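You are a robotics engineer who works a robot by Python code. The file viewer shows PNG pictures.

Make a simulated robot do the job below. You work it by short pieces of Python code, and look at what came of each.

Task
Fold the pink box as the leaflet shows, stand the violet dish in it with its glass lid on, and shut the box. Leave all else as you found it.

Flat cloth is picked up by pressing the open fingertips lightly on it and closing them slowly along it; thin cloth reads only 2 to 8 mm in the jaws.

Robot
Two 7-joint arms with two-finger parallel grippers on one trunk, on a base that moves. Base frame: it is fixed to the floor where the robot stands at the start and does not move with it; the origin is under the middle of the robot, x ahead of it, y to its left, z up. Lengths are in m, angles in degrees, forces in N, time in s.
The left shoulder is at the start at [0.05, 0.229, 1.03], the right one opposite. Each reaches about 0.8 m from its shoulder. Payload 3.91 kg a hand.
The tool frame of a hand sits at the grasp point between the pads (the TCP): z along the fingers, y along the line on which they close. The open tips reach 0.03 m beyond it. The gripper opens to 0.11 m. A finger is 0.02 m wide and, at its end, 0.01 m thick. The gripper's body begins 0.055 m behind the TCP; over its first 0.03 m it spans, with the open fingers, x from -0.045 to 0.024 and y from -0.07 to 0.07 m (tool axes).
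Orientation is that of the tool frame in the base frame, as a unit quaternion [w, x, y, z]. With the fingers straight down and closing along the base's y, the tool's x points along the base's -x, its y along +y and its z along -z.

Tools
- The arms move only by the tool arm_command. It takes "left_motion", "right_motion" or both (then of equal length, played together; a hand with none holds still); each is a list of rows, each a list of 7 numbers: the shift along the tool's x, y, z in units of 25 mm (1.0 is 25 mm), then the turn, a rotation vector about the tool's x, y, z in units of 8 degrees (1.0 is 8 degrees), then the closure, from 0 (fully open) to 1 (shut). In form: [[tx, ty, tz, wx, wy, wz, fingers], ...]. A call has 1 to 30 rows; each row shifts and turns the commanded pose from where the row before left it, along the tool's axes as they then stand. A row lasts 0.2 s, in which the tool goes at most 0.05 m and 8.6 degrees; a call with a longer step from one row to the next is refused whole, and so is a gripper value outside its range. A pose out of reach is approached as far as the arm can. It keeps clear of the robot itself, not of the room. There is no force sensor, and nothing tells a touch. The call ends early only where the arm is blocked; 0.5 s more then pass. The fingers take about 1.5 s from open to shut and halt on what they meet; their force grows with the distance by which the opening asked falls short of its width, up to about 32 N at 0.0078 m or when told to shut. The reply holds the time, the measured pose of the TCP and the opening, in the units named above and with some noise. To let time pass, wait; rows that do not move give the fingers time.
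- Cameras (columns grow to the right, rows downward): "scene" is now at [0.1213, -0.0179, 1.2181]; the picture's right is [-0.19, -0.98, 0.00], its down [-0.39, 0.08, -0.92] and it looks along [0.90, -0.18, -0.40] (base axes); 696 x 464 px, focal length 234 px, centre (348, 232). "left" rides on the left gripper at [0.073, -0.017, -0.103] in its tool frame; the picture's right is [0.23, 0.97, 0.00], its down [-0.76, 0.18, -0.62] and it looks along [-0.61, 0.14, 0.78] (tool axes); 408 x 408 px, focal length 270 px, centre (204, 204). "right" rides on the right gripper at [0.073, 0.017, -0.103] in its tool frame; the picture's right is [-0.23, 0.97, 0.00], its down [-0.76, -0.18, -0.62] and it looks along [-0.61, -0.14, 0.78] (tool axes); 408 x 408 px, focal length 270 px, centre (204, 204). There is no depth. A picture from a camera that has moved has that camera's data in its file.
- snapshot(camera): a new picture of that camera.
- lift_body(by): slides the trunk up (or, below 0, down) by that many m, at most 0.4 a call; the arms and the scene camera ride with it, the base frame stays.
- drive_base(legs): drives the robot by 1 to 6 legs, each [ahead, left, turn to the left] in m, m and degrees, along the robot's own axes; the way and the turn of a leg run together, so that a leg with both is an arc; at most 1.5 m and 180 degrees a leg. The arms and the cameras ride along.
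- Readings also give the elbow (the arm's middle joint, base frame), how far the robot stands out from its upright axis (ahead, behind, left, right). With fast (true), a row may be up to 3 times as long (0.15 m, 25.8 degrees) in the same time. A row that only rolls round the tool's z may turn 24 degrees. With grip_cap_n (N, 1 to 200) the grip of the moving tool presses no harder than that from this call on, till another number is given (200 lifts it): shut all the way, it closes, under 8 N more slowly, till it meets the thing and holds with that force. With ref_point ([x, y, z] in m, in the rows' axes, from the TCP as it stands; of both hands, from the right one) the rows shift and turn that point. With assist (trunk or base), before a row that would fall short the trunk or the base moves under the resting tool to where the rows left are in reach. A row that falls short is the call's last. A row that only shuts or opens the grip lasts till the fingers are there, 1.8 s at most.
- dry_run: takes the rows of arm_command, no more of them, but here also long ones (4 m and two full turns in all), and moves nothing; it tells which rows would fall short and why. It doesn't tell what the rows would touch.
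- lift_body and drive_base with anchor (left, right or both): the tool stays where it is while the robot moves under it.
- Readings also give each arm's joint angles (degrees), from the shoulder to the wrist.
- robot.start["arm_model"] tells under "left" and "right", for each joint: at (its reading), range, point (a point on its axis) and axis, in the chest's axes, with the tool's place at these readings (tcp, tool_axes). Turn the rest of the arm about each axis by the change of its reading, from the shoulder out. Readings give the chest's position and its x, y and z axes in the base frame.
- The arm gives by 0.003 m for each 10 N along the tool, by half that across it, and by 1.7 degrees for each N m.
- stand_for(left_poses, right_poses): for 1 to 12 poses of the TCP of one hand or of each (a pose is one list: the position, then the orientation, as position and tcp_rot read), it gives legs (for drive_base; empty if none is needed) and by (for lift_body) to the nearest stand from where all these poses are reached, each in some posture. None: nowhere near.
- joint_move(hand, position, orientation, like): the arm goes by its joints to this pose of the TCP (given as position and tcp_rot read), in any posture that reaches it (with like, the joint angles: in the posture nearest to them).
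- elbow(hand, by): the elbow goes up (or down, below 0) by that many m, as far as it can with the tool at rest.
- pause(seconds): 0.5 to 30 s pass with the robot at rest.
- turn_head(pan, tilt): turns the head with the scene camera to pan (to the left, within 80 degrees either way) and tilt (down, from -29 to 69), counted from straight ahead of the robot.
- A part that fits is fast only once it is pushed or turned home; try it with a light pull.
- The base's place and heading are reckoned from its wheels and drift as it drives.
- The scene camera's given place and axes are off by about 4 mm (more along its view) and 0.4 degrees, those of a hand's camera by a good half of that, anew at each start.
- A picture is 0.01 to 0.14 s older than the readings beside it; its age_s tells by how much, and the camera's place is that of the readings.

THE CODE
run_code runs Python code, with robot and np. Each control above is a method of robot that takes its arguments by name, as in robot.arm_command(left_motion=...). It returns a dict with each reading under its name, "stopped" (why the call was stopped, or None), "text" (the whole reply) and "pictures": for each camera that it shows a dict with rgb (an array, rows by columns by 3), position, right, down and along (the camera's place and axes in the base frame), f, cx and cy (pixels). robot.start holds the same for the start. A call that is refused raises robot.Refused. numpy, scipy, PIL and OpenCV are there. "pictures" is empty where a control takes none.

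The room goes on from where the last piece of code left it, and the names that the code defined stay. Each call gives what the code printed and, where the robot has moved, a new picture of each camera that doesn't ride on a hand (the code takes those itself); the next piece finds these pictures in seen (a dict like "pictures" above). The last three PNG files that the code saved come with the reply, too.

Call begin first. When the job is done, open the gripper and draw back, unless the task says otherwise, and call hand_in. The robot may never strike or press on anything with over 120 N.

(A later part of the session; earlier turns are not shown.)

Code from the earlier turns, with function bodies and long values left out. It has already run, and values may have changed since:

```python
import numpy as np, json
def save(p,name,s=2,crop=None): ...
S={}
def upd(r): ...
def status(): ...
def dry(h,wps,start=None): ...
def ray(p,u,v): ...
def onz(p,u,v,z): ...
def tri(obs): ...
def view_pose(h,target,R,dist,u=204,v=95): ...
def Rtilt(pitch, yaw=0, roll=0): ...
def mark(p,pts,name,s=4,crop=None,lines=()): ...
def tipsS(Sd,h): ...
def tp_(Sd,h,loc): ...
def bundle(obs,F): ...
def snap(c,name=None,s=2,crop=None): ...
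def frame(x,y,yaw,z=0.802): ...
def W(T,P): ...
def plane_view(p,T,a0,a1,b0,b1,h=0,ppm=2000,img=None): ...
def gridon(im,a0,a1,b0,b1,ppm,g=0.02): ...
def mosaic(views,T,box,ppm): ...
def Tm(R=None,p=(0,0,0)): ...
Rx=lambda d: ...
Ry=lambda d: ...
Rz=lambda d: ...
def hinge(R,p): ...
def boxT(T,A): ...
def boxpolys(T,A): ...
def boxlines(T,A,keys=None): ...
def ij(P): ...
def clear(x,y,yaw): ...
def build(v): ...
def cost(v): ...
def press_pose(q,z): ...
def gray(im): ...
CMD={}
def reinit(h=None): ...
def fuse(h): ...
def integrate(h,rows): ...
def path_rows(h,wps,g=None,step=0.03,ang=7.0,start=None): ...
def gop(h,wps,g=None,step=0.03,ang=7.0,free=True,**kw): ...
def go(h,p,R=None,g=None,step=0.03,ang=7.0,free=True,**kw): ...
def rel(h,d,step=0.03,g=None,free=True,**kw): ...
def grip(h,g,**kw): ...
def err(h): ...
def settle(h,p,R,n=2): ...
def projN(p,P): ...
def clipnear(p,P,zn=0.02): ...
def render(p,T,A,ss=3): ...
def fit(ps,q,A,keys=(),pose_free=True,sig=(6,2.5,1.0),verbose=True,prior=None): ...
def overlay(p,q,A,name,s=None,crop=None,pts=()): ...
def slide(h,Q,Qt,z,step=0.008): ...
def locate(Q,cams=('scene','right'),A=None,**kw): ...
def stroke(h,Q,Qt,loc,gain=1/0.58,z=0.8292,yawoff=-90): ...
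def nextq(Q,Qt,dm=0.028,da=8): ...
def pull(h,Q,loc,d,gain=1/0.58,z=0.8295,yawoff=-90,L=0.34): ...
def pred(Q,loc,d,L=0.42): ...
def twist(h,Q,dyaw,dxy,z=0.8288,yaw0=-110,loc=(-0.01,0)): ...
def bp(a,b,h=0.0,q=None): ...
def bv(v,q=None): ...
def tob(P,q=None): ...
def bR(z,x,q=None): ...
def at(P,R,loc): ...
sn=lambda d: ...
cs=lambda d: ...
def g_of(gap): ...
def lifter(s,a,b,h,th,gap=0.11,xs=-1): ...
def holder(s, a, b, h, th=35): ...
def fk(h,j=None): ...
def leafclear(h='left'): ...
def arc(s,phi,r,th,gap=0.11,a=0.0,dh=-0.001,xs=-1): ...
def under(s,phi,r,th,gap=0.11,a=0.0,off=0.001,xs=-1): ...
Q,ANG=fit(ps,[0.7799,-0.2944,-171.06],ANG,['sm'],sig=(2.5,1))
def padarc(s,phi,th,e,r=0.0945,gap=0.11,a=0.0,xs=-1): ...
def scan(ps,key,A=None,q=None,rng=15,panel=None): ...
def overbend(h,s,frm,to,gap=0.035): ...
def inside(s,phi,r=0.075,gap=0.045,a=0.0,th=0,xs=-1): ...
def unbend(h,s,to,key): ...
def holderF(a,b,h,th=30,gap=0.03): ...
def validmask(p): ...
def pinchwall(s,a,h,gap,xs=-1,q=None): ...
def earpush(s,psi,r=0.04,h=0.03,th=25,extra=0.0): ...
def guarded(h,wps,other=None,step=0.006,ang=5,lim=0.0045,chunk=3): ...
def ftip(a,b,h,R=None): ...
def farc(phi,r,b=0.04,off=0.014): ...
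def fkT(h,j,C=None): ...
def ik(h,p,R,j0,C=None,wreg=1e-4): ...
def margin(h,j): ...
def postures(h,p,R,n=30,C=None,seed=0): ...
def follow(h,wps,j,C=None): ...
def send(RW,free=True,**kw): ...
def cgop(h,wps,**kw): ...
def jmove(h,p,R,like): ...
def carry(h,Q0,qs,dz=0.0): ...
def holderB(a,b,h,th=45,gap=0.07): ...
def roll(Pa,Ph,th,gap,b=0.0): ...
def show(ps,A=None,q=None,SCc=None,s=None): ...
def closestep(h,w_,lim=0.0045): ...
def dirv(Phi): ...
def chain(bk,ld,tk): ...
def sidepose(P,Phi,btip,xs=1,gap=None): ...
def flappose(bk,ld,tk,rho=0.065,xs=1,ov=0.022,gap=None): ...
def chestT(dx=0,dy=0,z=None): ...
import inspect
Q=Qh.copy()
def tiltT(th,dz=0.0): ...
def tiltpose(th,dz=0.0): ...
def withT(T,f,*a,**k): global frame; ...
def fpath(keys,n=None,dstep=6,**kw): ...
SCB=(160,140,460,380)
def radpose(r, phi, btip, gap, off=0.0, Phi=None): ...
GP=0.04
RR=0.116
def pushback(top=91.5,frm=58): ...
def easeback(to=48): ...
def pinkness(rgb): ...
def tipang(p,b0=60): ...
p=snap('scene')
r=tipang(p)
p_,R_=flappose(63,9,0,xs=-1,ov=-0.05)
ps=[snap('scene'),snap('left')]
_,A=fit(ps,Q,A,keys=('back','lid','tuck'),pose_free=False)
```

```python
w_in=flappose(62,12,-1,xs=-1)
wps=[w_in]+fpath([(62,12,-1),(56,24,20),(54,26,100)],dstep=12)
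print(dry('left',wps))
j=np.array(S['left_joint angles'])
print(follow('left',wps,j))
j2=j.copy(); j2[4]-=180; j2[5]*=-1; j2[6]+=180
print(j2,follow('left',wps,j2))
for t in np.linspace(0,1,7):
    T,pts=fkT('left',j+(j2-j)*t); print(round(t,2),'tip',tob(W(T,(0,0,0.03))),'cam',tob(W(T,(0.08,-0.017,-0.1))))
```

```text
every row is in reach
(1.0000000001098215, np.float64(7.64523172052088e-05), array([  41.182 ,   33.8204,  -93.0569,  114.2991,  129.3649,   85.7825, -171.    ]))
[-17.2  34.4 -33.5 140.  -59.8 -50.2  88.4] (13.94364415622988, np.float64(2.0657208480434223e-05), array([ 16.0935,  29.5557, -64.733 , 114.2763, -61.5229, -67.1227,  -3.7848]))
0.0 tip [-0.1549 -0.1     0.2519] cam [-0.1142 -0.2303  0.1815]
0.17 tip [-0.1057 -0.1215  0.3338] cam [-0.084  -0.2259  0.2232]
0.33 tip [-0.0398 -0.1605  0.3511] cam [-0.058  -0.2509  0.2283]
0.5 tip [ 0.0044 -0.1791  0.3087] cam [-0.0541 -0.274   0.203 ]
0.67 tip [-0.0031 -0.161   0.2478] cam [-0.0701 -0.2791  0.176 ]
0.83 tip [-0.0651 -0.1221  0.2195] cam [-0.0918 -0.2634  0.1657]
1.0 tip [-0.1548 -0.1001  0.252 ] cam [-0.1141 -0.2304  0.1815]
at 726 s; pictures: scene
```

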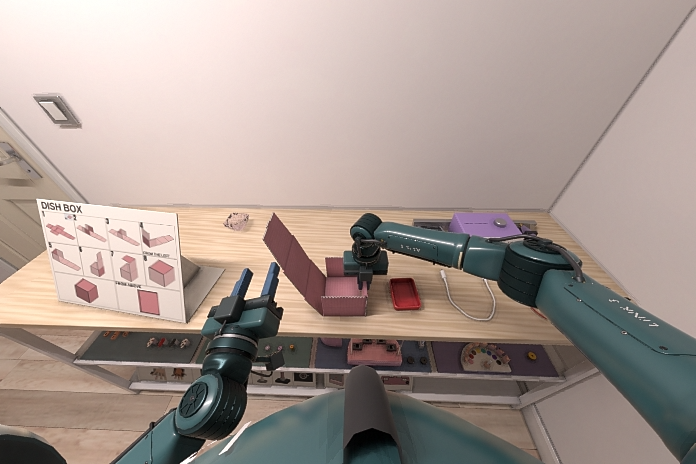

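```python
cgop('left',[w_in],step=0.02)
for gp in (0.03,0.012): grip('left',g_of(gp))
grip('left',1.0,grip_cap_n=25)
print(S['left_opening'] if 'left_opening' in S else '',err('left'))
cgop('left',fpath([(62,12,-1),(60,16,14),(56,24,30)],dstep=5),step=0.02,ang=6,free=False)
ps=[snap('scene'),snap('left')]
A.update(back=56,lid=24,tuck=30); show(ps,A); status()
```

```text
(array([-0.5, -0. , -0.7]), array([0. , 0. , 0.1]))
left [ 0.7028 -0.2986  1.0505] z [ 0.989  0.15  -0.001] y [-0.141  0.929  0.342] gap 0.0017 j [7.6, 31.0, -47.7, 127.3, 127.4, 60.0, -129.3]
right [ 0.7835 -0.4541  0.8728] z [ 0.002  0.    -1.   ] y [ 0.148 -0.989  0.   ] gap 0.0091 j [66.9, 11.1, -89.0, 66.7, -109.7, 78.0, 57.4]
base [0.2773, -0.4959, 8.4] chest [0.2769, -0.4953, 1.2522] t 732.0
at 732 s; pictures: scene, ms.png, mh.png
```

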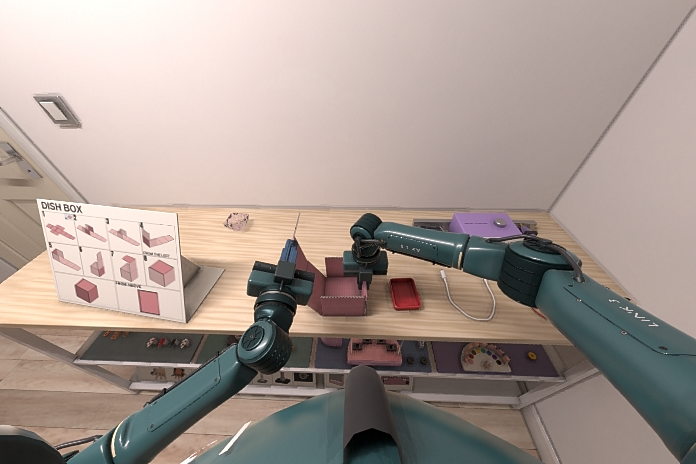

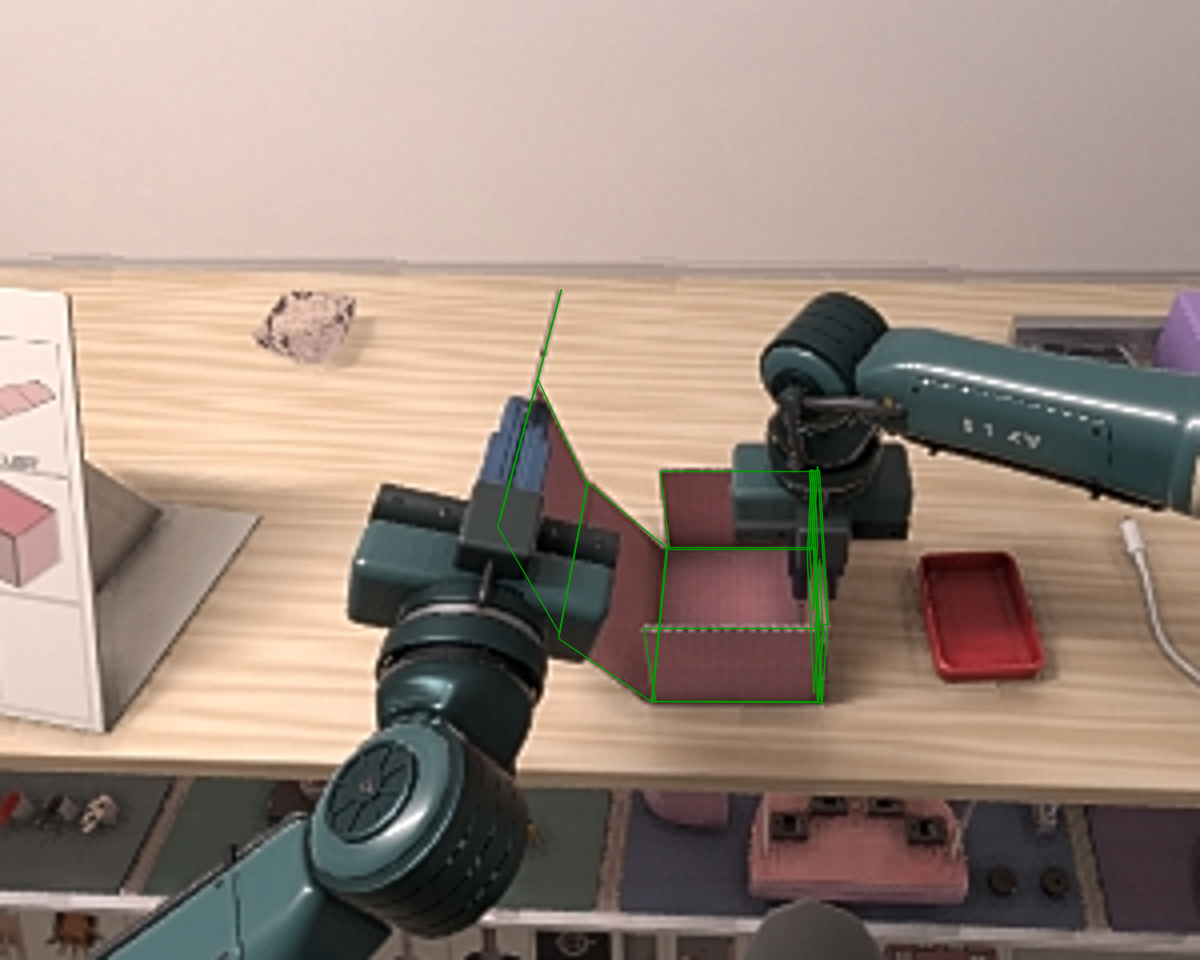

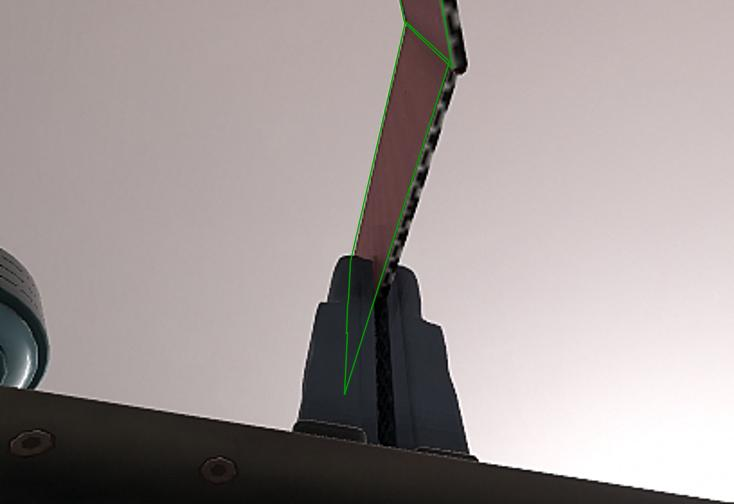

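```python
cgop('left',fpath([(56,24,30),(52,24,101)],dstep=6),step=0.02,ang=7,free=False)
ps=[snap('scene'),snap('left')]
A.update(back=52,lid=24,tuck=101); show(ps,A); status()
cgop('left',fpath([(52,24,101),(52,20,66)],dstep=6),step=0.02,ang=7,free=False)
grip('left',g_of(0.05))
p_,R_=flappose(52,20,66,xs=-1,ov=-0.05)
cgop('left',[(p_,R_)],step=0.02)
ps2=[snap('scene'),snap('left')]
A.update(back=52,lid=16,tuck=64)
_,A=fit(ps2,Q,A,keys=('back','lid','tuck'),pose_free=False)
overlay(ps2[0],Q,A,'s.png',4,SCB); status()
```

```text
left [ 0.7074 -0.3263  0.9877] z [0.989 0.149 0.003] y [-0.011  0.048  0.999] gap 0.0017 j [30.1, 35.4, -80.5, 115.2, 124.4, 77.7, -172.8]
right [ 0.7834 -0.4541  0.8728] z [ 0.002  0.002 -1.   ] y [ 0.146 -0.989 -0.002] gap 0.0091 j [66.9, 11.1, -89.0, 66.7, -109.7, 78.0, 57.5]
base [0.2773, -0.4959, 8.4] chest [0.2768, -0.4952, 1.2523] t 734.8
fit [  0.7762  -0.3989 -81.6615] {'back': 51.9, 'lid': 19.9, 'tuck': 61.0}
left [ 0.6345 -0.3137  1.0227] z [ 0.99   0.144 -0.004] y [-0.093  0.662  0.744] gap 0.0504 j [18.8, 42.3, -76.7, 131.8, 118.2, 80.6, -141.6]
right [ 0.7835 -0.4541  0.8728] z [ 0.002  0.    -1.   ] y [ 0.148 -0.989  0.   ] gap 0.0091 j [67.0, 11.2, -89.0, 66.8, -109.7, 78.0, 57.3]
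base [0.2773, -0.4959, 8.4] chest [0.2774, -0.4954, 1.2511] t 738.8
at 739 s; pictures: scene, ms.png, mh.png, s.png
```

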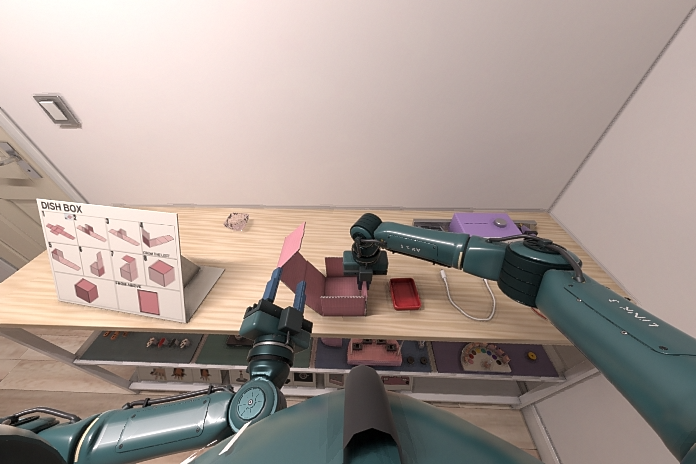

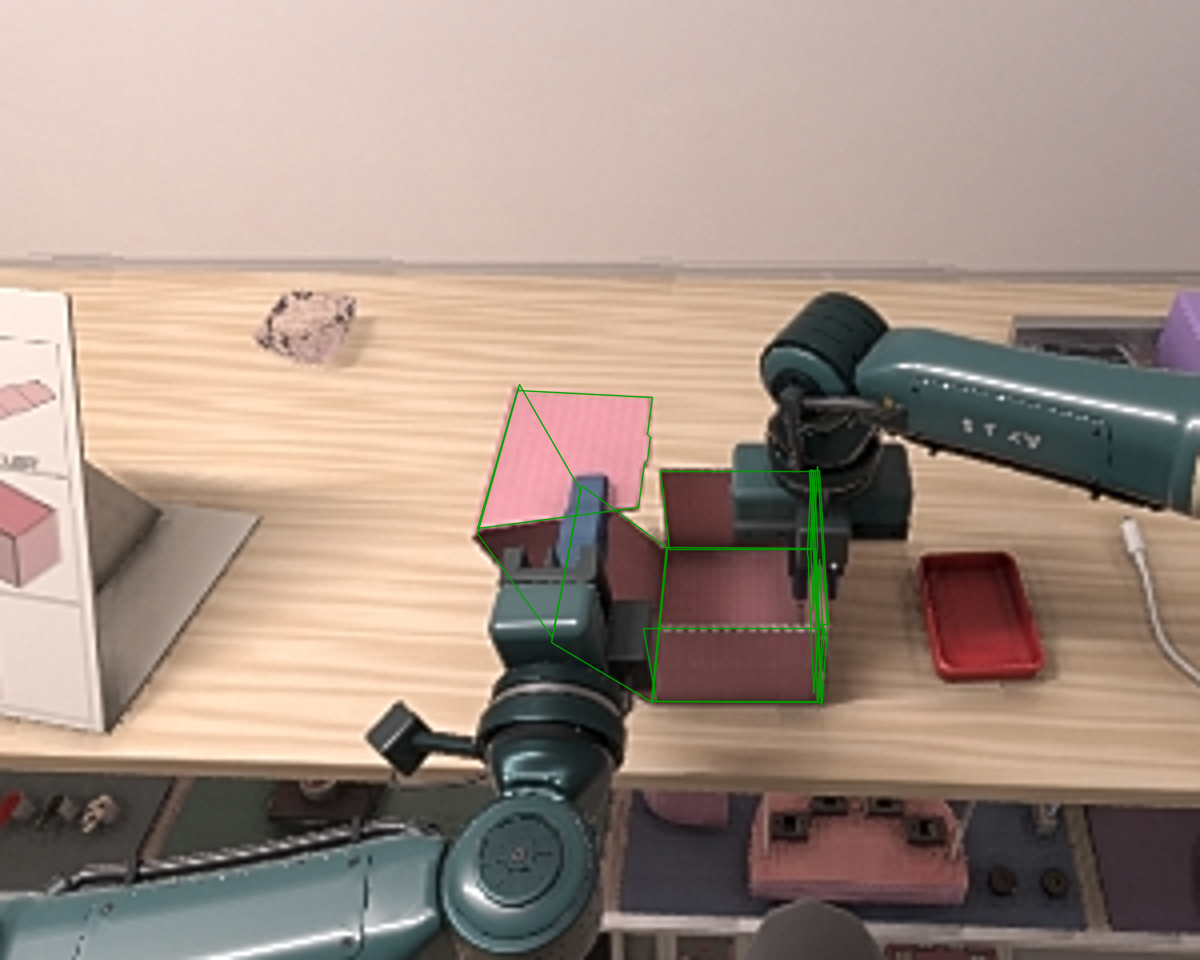

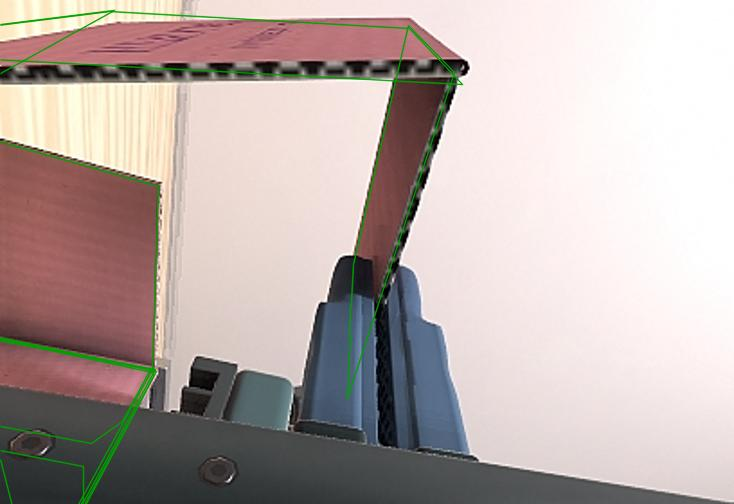

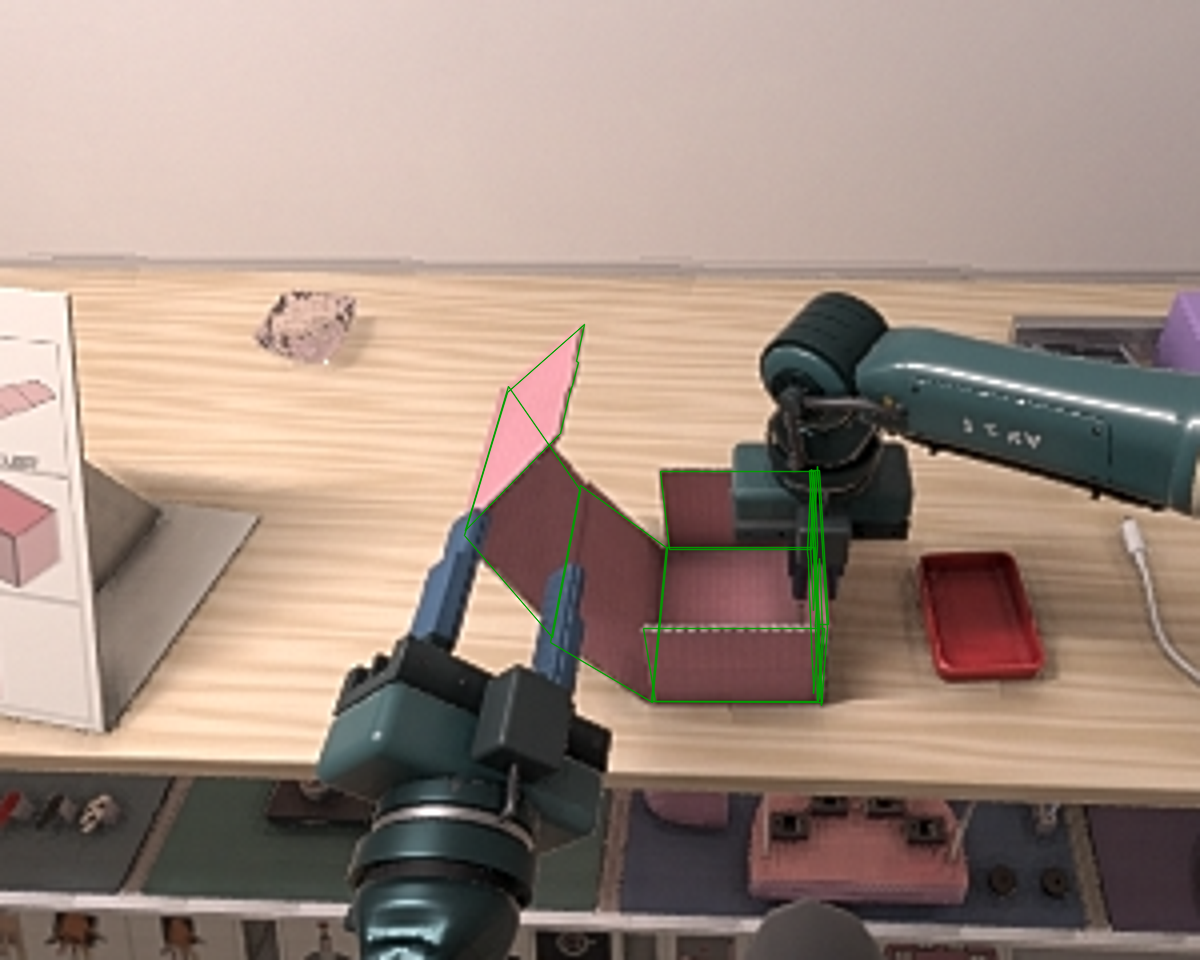

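```python
ANG.update(back=53,lid=17,tuck=63)
grip('right',g_of(0.04),grip_cap_n=200)
p_,R_=CMD['right']
cgop('right',[(p_+[0,0,0.13],R_)],step=0.02)
print([k for k in S.keys()])
print({k:S[k] for k in S if 'stand' in k or 'out' in k})
print(S['text'][:1500])
print(robot.start['text'][:2500])
ps=[snap(c) for c in ['scene','left','right']]
Qn,A=fit(ps,Q,ANG,keys=('back','lid','tuck'))
show(ps,A,Qn)
```

```text
['stopped', 'clock', 'left_position', 'left_tcp_rot', 'left_finger_gap', 'left_joint angles', 'left_elbow', 'right_position', 'right_tcp_rot', 'right_finger_gap', 'right_joint angles', 'right_elbow', 'trunk travel left (down, up)', 'robot x, y, heading', 'stands out', 'chest position', 'chest axes', 'head pan, tilt', 'arm_model', "left joints allow a turn about the tool's z of", "right joints allow a turn about the tool's z of", 'right hand out of reach, approached as far as the arm can']
{'stands out': [0.609, 0.295, 0.487, 0.353], "left joints allow a turn about the tool's z of": [60.0, -290.0], "right joints allow a turn about the tool's z of": [110.0, -230.0], 'right hand out of reach, approached as far as the arm can': 'row 4 (row 4: joint 5 at its end (1 is at the shoulder); short by 0.007 m and 5.0 degrees)'}
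Traceback (most recent call last):
  File "code120", line 7, in <module>
    print(S['text'][:1500])
          ~^^^^^^^^
KeyError: 'text'
at 741 s; pictures: scene
```

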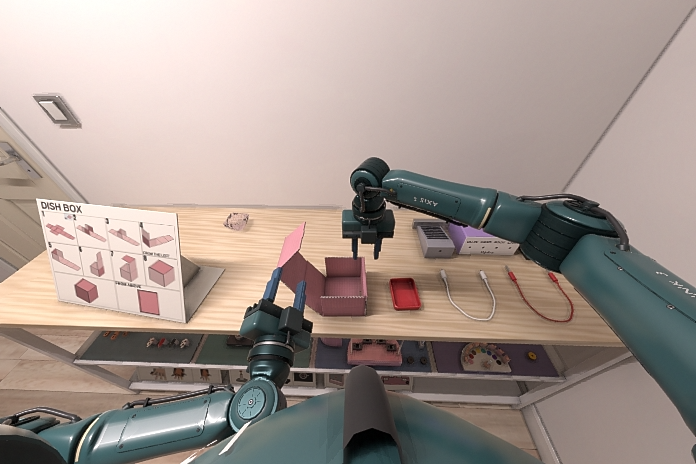

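```python
print(robot.start['text'][:1800])
print(S['trunk travel left (down, up)'])
ps=[snap(c) for c in ['scene','left','right']]
Qn,A=fit(ps,Q,ANG,keys=('back','lid','tuck'))
show(ps,A,Qn)
```

```text
clock: 0.0
left_position: [0.474, 0.1689, 0.9741]
left_tcp_rot: [0.001, 0.0, 1.0, 0.0]
left_finger_gap: 0.1098
left_joint angles: [89.6, 34.5, -64.6, 92.8, 90.9, -115.2, 58.5]
left_elbow: [0.314, 0.389, 1.0369]
right_position: [0.356, -0.2157, 0.9447]
right_tcp_rot: [0.0, 0.0, 1.0, 0.001]
right_finger_gap: 0.1101
right_joint angles: [79.5, 52.4, -55.6, 123.5, -80.6, 115.2, -108.8]
right_elbow: [0.2505, -0.465, 1.0025]
trunk travel left (down, up): [-0.25, 0.253]
robot x, y, heading: [0.0014, 0.001, 0.2]
stands out: [0.522, 0.295, 0.462, 0.534]
chest position: [0.0001, -0.0005, 1.0306]
chest axes: [[1.0, 0.0, 0.0], [0.0, 1.0, 0.0], [0.0, 0.0, 1.0]]
head pan, tilt: [-11.0, 23.3]
[-0.471, 0.032]
fit [  0.7748  -0.399  -81.2788] {'back': 54.6, 'lid': 15.4, 'tuck': 64.1}
at 741 s; pictures: ms.png, mh.png
```

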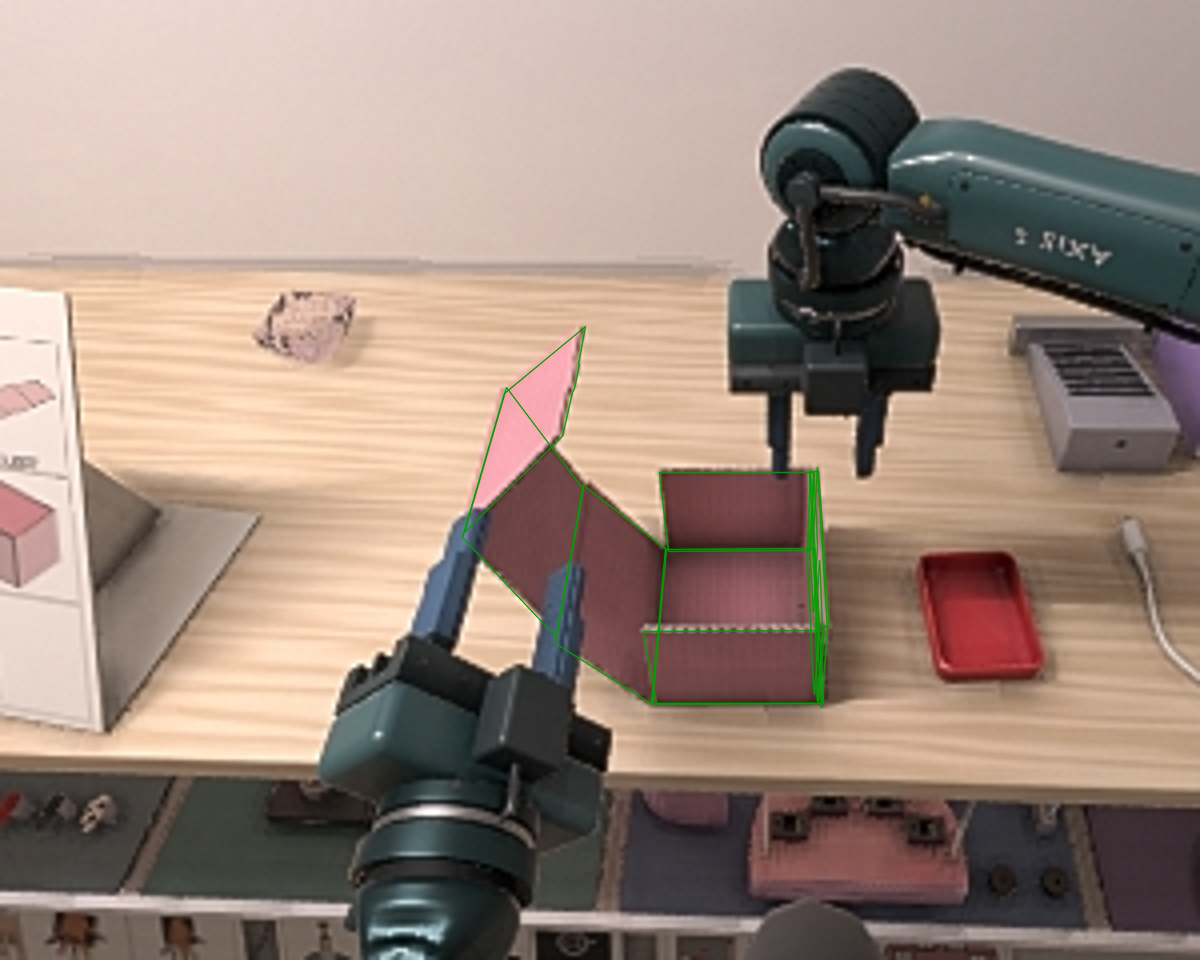

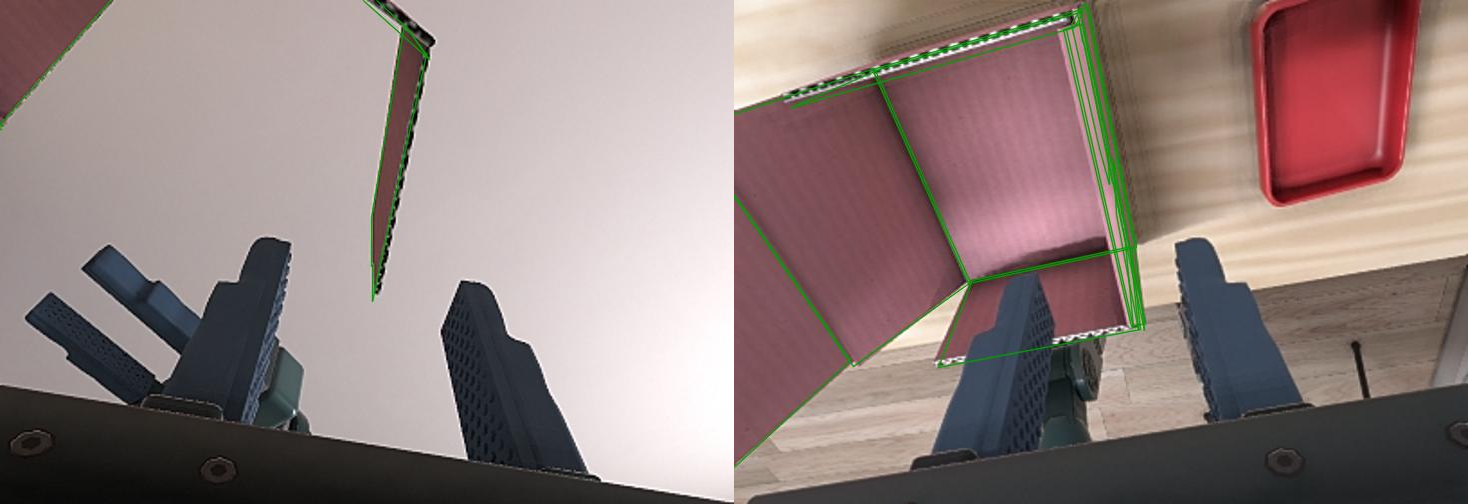

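```python
Q=np.array([0.7755,-0.399,-81.5]); ANG.update(back=54.5,lid=15.5,tuck=64)
p_,R_=CMD['right']
cgop('right',[(np.array([0.62,-0.58,1.0]),R_),(np.array([0.58,-0.58,0.95]),R_)],step=0.03)
pr=snap('right'); 
bx,by,bh=S['robot x, y, heading']
TB=Tm(Rz(bh),(bx,by,0))
L=[]
for z in (0.0,):
    for r in (0.3,):
        P=[W(TB,(r*cs(t),r*sn(t),z)) for t in range(0,361,10)]
        L+=list(zip(P[:-1],P[1:]))
mark(pr,[],'r.png',3,(0,0,408,300),L); status()
```

```text
left [ 0.6349 -0.3116  1.0222] z [ 0.99   0.144 -0.004] y [-0.093  0.662  0.744] gap 0.0504 j [18.9, 42.2, -76.6, 132.0, 118.4, 80.7, -141.9]
right [ 0.579  -0.5811  0.9507] z [ 0.002  0.    -1.   ] y [ 0.148 -0.989  0.   ] gap 0.04 j [66.1, 43.6, -90.8, 133.2, -114.6, 89.3, 89.7]
base [0.2773, -0.4959, 8.4] chest [0.2762, -0.4953, 1.2504] t 743.8
at 744 s; pictures: scene, r.png
```

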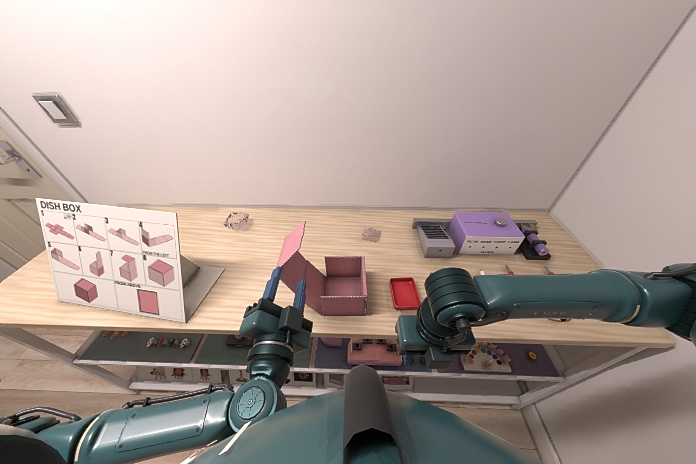

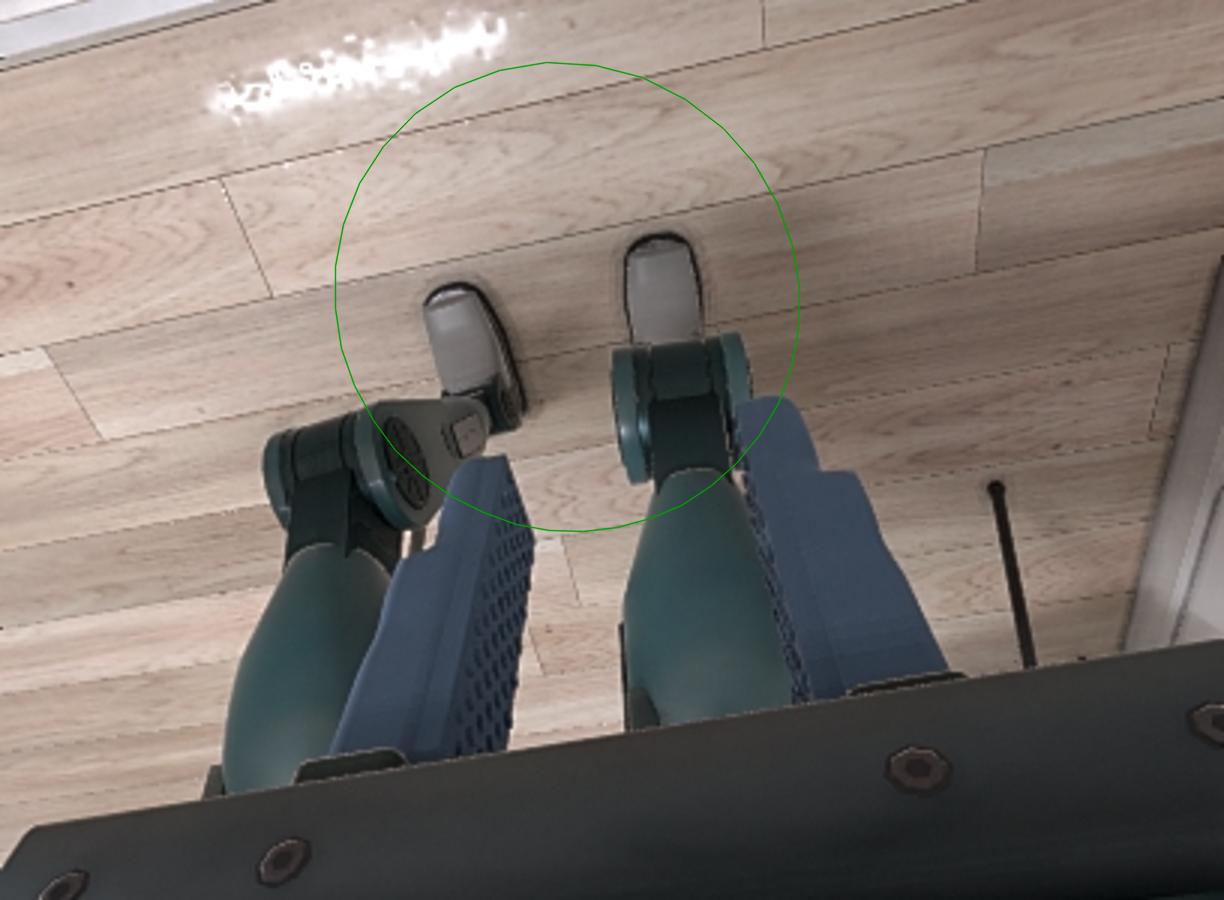

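```python
R2=Rz(-60)@R_
t=dry('right',[(np.array([0.58,-0.72,0.93]),R2)]); print(t)
if t.startswith('every'):
    gop('right',[(np.array([0.58,-0.72,0.93]),R2)])
pr2=snap('right'); save(pr2,'r2.png',3,(0,0,408,300))
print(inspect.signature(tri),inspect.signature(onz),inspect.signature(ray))
print(pr['position'],pr2['position'])
for z in (0.3,0.35,0.4,0.45,0.5):
    P=onz(pr,680/3,342/3,z); print(z,W(np.linalg.inv(TB),P))
print('toe',W(np.linalg.inv(TB),onz(pr,660/3,233/3,0.0)))
```

```text
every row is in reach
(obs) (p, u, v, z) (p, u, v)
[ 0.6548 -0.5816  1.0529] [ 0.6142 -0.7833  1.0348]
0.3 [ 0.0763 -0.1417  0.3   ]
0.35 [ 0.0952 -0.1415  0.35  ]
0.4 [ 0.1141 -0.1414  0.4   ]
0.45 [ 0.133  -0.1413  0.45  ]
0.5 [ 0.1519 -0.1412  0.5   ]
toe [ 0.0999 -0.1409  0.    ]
at 746 s; pictures: scene, r2.png
```

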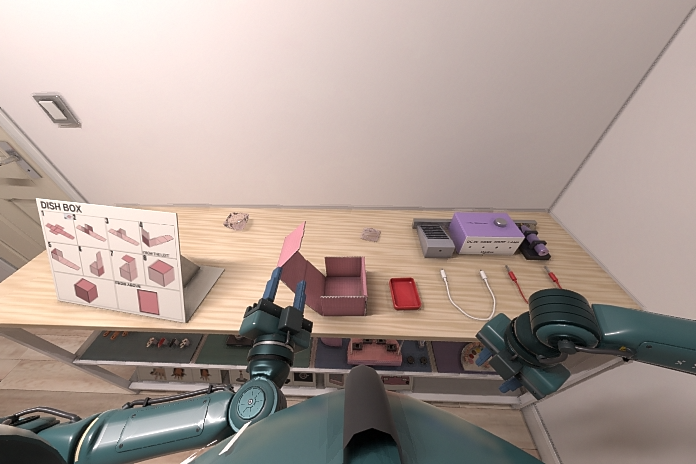

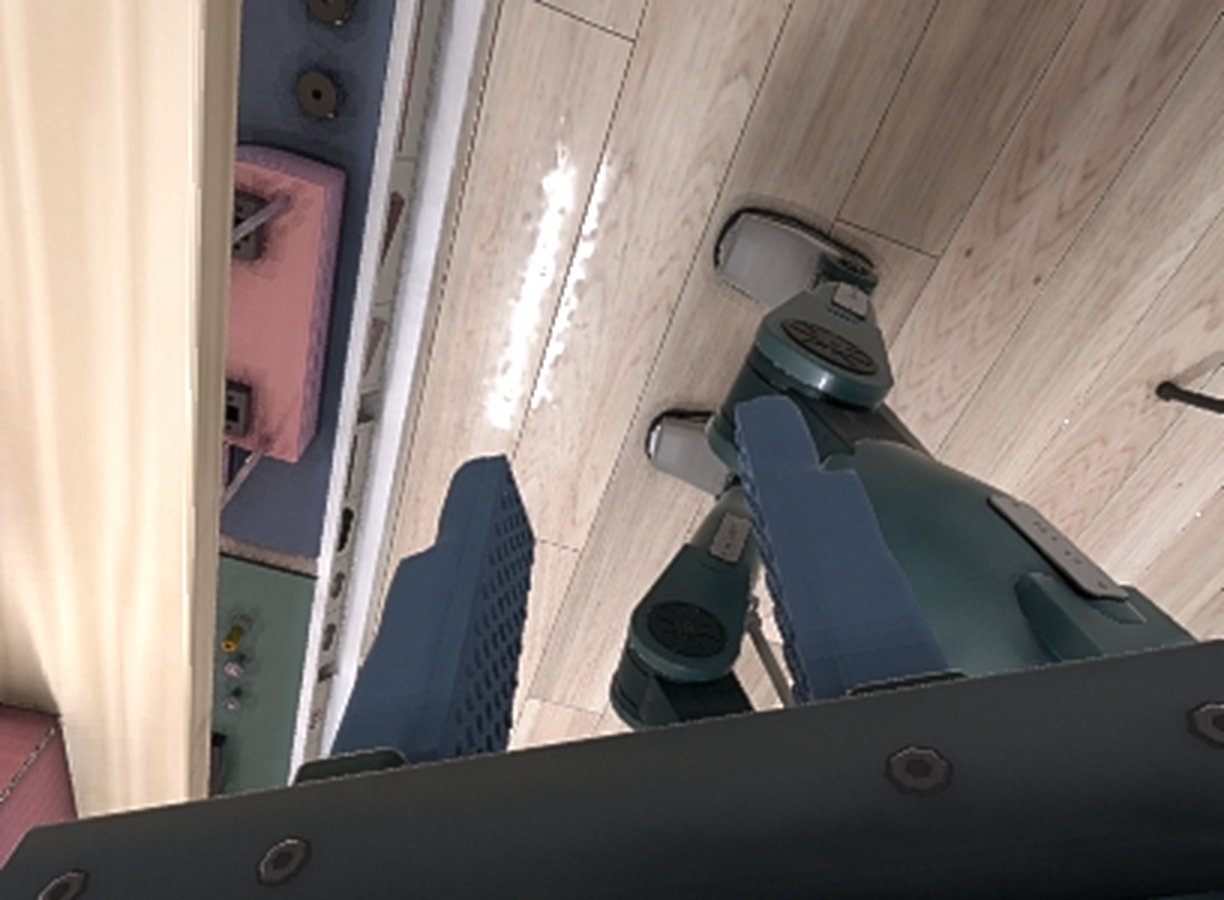

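```python
print('knee',W(np.linalg.inv(TB),tri([(pr,742/3,385/3),(pr2,828/3,343/3)])[0] if isinstance(tri([(pr,742/3,385/3),(pr2,828/3,343/3)]),tuple) else tri([(pr,742/3,385/3),(pr2,828/3,343/3)])))
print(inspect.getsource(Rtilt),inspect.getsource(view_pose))
Rv=Rtilt(15,20); print(Rv, CMD['right'][1])
print(S["right joints allow a turn about the tool's z of"])
pv=view_pose('right',np.array([1.05,-0.455,0.81]),Rv,0.26); print(pv)
for m,j,el in postures('right',pv if not isinstance(pv,tuple) else pv[0],Rv,n=16)[:8]: print(round(m),np.round(j),el)
status()
```

```text
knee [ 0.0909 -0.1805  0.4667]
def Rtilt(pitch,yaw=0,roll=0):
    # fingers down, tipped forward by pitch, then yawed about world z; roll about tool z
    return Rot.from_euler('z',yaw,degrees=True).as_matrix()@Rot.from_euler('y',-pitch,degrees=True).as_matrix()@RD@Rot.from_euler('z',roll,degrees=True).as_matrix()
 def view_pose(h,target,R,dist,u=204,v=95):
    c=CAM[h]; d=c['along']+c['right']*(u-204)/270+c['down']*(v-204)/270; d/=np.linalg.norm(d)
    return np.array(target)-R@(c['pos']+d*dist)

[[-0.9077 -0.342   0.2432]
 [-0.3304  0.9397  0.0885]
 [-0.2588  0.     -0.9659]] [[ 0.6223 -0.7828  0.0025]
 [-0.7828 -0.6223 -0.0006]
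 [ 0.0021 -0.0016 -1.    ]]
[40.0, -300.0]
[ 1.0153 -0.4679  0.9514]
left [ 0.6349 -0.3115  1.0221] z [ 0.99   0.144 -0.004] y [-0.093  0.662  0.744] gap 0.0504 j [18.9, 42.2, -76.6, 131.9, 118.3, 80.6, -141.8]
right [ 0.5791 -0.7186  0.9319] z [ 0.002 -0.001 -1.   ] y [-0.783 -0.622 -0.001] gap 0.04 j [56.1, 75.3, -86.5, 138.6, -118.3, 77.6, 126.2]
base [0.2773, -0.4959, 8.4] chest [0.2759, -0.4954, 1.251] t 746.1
at 746 s; pictures: none, as the robot has not moved
```

```python
def rb(x,y,z):
    bx,by,bh=S['robot x, y, heading']; return W(Tm(Rz(bh),(bx,by,0)),(x,y,z))
p1=np.array([0.66,-0.74,1.02])
wps=[(p1,Rtilt(0,128.5)),(p1,Rtilt(0,200)),(p1,Rtilt(0,270)),(p1+[0.03,0,0.03],Rtilt(10,340),0.0),(rb(0.42,-0.36,1.2),Rtilt(35,350),0.0)]
print(dry('right',wps[:3])); 
cgop('right',wps[:3],ang=8); cgop('right',wps[3:],ang=8)
status()
p_,R_=CMD['left']
wl=[(rb(0.36,0.20,1.0),R_)]
print(dry('left',wl), S['left_elbow'])
```

```text
every row is in reach
left [ 0.6349 -0.3116  1.0221] z [ 0.99   0.144 -0.004] y [-0.093  0.662  0.744] gap 0.0504 j [18.7, 42.2, -77.0, 130.9, 117.7, 80.5, -140.8]
right [ 0.7482 -0.788   1.1999] z [ 0.56  -0.103 -0.822] y [ 0.174  0.985 -0.004] gap 0.1097 j [84.6, 79.4, -62.0, 128.1, -108.7, 94.0, -117.4]
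base [0.2773, -0.4959, 8.4] chest [0.276, -0.4952, 1.257] t 754.5
every row is in reach [0.3436, -0.0562, 1.0276]
at 754 s; pictures: scene
```

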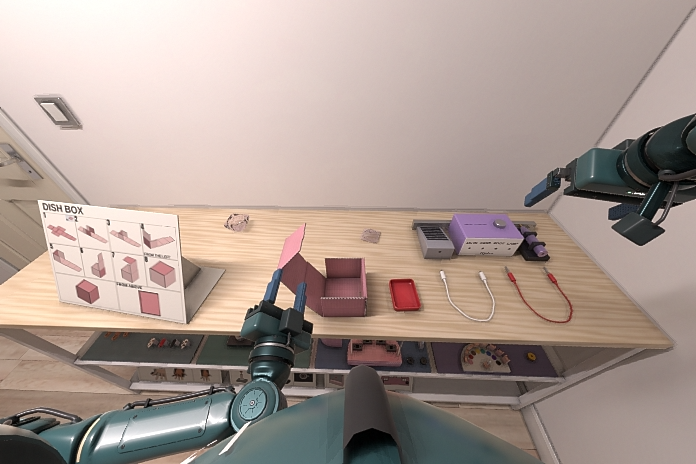

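```python
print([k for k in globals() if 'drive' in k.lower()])
cgop('left',[(rb(0.36,0.22,1.0),CMD['left'][1])])
def tw(n,s): return np.array([0.612,0])+n*np.array([cs(6.6),sn(6.6)])+s*np.array([-sn(6.6),cs(6.6)])
def tn(P): d=np.array(P[:2])-[0.612,0]; return np.array([d@[cs(6.6),sn(6.6)],d@[-sn(6.6),cs(6.6)]])
def legto(xy):
    bx,by,bh=S['robot x, y, heading']; d=Rz(-bh)[:2,:2]@(np.array(xy)-[bx,by]); return [float(d[0]),float(d[1]),0.0]
def drv(legs):
    r=upd(robot.drive_base(legs=legs)); reinit(); print(r['stopped'],S['robot x, y, heading'],tn(S['robot x, y, heading']),S['stands out'],S['chest position']); return r
drv([[-0.06,0,0],[0,0,38.0]])
drv([legto(tw(-0.44,0.09))])
upd(robot.turn_head(pan=-50,tilt=42))
status()
```

```text
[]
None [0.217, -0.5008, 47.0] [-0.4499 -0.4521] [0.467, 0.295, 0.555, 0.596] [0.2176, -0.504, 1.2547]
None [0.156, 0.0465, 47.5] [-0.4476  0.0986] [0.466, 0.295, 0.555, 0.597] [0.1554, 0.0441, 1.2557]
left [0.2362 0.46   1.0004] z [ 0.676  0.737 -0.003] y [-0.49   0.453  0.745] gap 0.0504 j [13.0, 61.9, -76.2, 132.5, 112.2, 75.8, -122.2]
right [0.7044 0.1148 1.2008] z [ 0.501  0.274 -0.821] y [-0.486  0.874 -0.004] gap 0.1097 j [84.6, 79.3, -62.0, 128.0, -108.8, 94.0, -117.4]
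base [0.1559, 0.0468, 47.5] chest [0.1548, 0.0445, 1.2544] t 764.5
at 764 s; pictures: scene
```

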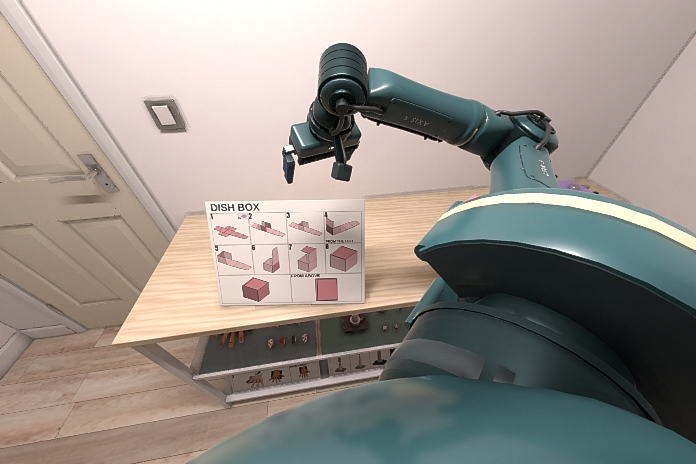

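```python
p=snap('scene')
L=[(np.r_[tw(0,s1),0.8],np.r_[tw(0,s1+0.1),0.8]) for s1 in np.arange(-0.2,0.7,0.1)]
mark(p,[np.array([0.775,0.008,1.064]),np.array([0.63,0.008,0.8])],'s.png',3,(80,150,480,420),L)
print(S['right_elbow'],S['left_elbow'])
save(snap('right'),'r.png',2)
```

```text
[0.6317, -0.2214, 1.2576] [-0.1477, 0.4444, 1.098]
at 764 s; pictures: s.png, r.png
```

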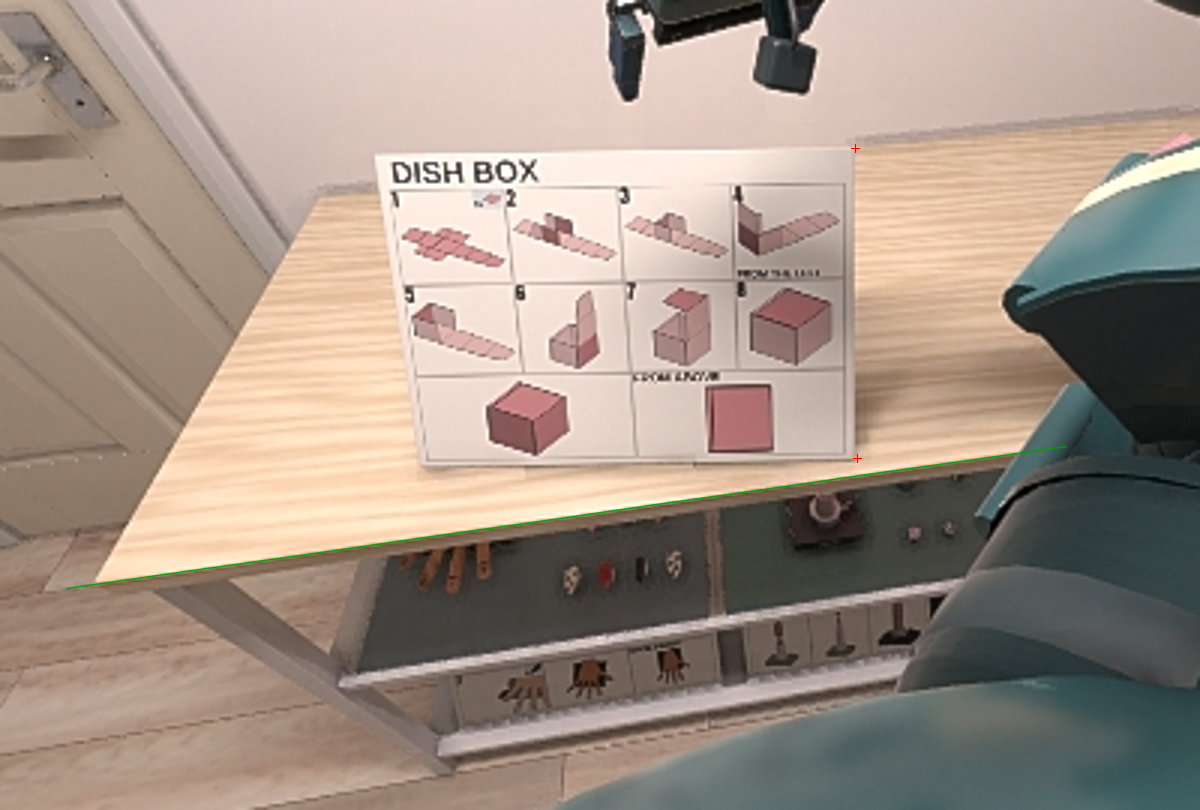

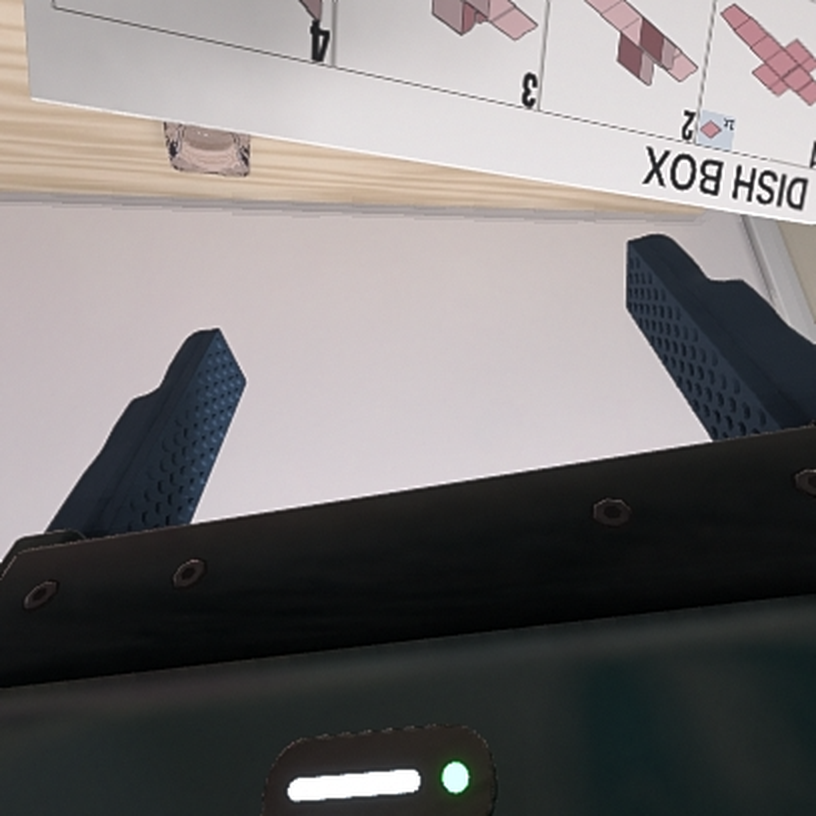

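```python
drv([legto(tw(-0.315,0.08))])
print(leafclear('right'))
Rv=Rtilt(0,5)
pv=np.array([0.98,0.05,1.08])
t=dry('right',[(np.array([0.93,0.05,1.18]),Rtilt(10,10)),(pv,Rv)]); print(t)
j=np.array(S['right_joint angles'])
for pp in (pv,np.array([1.04,0.075,0.95]),np.array([1.04,0.075,0.85])):
    j,e=ik('right',pp,Rv,j); T,pts=fkT('right',j); print(np.round(j),round(e,4),'sh',pts[1],'el',pts[3],'wr',pts[5])
```

```text
None [0.2851, 0.0447, 47.4] [-0.3196  0.082 ] [0.467, 0.295, 0.555, 0.597] [0.2876, 0.0438, 1.2557]
0.15
every row is in reach
[  76.   69.  -67.   76.  -97.   98. -132.] 0.0001 sh [ 0.4901 -0.0742  1.2556] el [ 0.7833 -0.1741  1.2314] wr [0.9799 0.0501 1.27  ]
[  68.   52.  -70.   44. -101.   82. -148.] 0.0001 sh [ 0.4901 -0.0742  1.2556] el [ 0.7924 -0.0894  1.1855] wr [1.0399 0.0751 1.14  ]
[  62.   38.  -69.   17.  -99.   70. -161.] 0.0002 sh [ 0.4901 -0.0742  1.2556] el [ 0.7754 -0.0237  1.1434] wr [1.0399 0.0751 1.04  ]
at 766 s; pictures: scene
```

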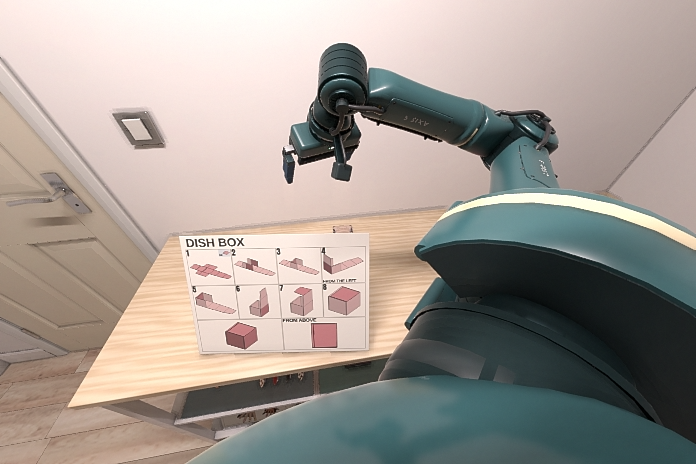

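```python
drv([[0,0,14.0]]); drv([legto(tw(-0.308,0.0))])
print(leafclear('right'))
j=np.array(S['right_joint angles'])
for pp in (pv,np.array([1.04,0.075,0.95]),np.array([1.04,0.075,0.85])):
    j,e=ik('right',pp,Rtilt(0,95),j); T,pts=fkT('right',j); print(np.round(j),round(e,4),'sh',pts[1],'el',pts[3],'wr',pts[5])
status()
Rv=Rtilt(0,50); pv=view_pose('right',np.array([1.04,0.075,0.82]),Rv,0.30); print(pv)
cgop('right',[(np.array([0.93,0.05,1.18]),Rtilt(10,45)),(np.array([pv[0],pv[1],1.10]),Rv),(pv,Rv)])
print(leafclear('right'),S['right_elbow'])
d1=snap('right'); save(d1,'r.png',3,(0,0,408,280))
```

```text
None [0.2856, 0.0467, 61.2] [-0.3189  0.0839] [0.467, 0.295, 0.555, 0.596] [0.2874, 0.0436, 1.2557]
None [0.3077, -0.0405, 61.0] [-0.3069 -0.0053] [0.466, 0.295, 0.555, 0.596] [0.3069, -0.038, 1.2553]
0.145
[ 139.   80. -146.  105. -100.   84. -171.] 0.5164 sh [ 0.5318 -0.104   1.2553] el [ 0.824  -0.2028  1.2924] wr [0.8884 0.0879 1.2501]
[ 111.   71. -146.   88. -108.   51. -171.] 0.5063 sh [ 0.5318 -0.104   1.2553] el [ 0.8387 -0.1447  1.2806] wr [0.9311 0.0846 1.1094]
[  93.   64. -146.   78. -108.   33. -171.] 0.4384 sh [ 0.5318 -0.104   1.2553] el [ 0.8424 -0.1043  1.247 ] wr [0.9376 0.0656 1.0179]
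left [0.2869 0.3837 1.0004] z [ 0.482  0.876 -0.002] y [-0.585  0.323  0.744] gap 0.0504 j [13.0, 61.9, -76.2, 132.5, 112.2, 75.8, -122.2]
right [0.8249 0.1601 1.2004] z [ 0.42   0.387 -0.821] y [-0.68   0.733 -0.003] gap 0.1097 j [84.6, 79.3, -62.0, 128.0, -108.8, 94.0, -117.4]
base [0.3077, -0.0405, 61.0] chest [0.3069, -0.038, 1.2553] t 769.1
[1.0316 0.0686 1.0046]
right hand would fall short: row 7 (row 7: joint 7 at its end (1 is at the shoulder); short by 0.017 m and 2.0 degrees; another posture of the arm reaches the last pose; with assist the robot looks for a place from which the rows are in reach)
Traceback (most recent call last):
  File "code129", line 8, in <module>
    cgop('right',[(np.array([0.93,0.05,1.18]),Rtilt(10,45)),(np.array([pv[0],pv[1],1.10]),Rv),(pv,Rv)])
    ~~~~^^^^^^^^^^^^^^^^^^^^^^^^^^^^^^^^^^^^^^^^^^^^^^^^^^^^^^^^^^^^^^^^^^^^^^^^^^^^^^^^^^^^^^^^^^^^^^^
  File "code74", line 39, in cgop
    if not t.startswith('every'): print(t); raise RuntimeError('dry run')
                                            ^^^^^^^^^^^^^^^^^^^^^^^^^^^^^
RuntimeError: dry run
at 769 s; pictures: scene
```

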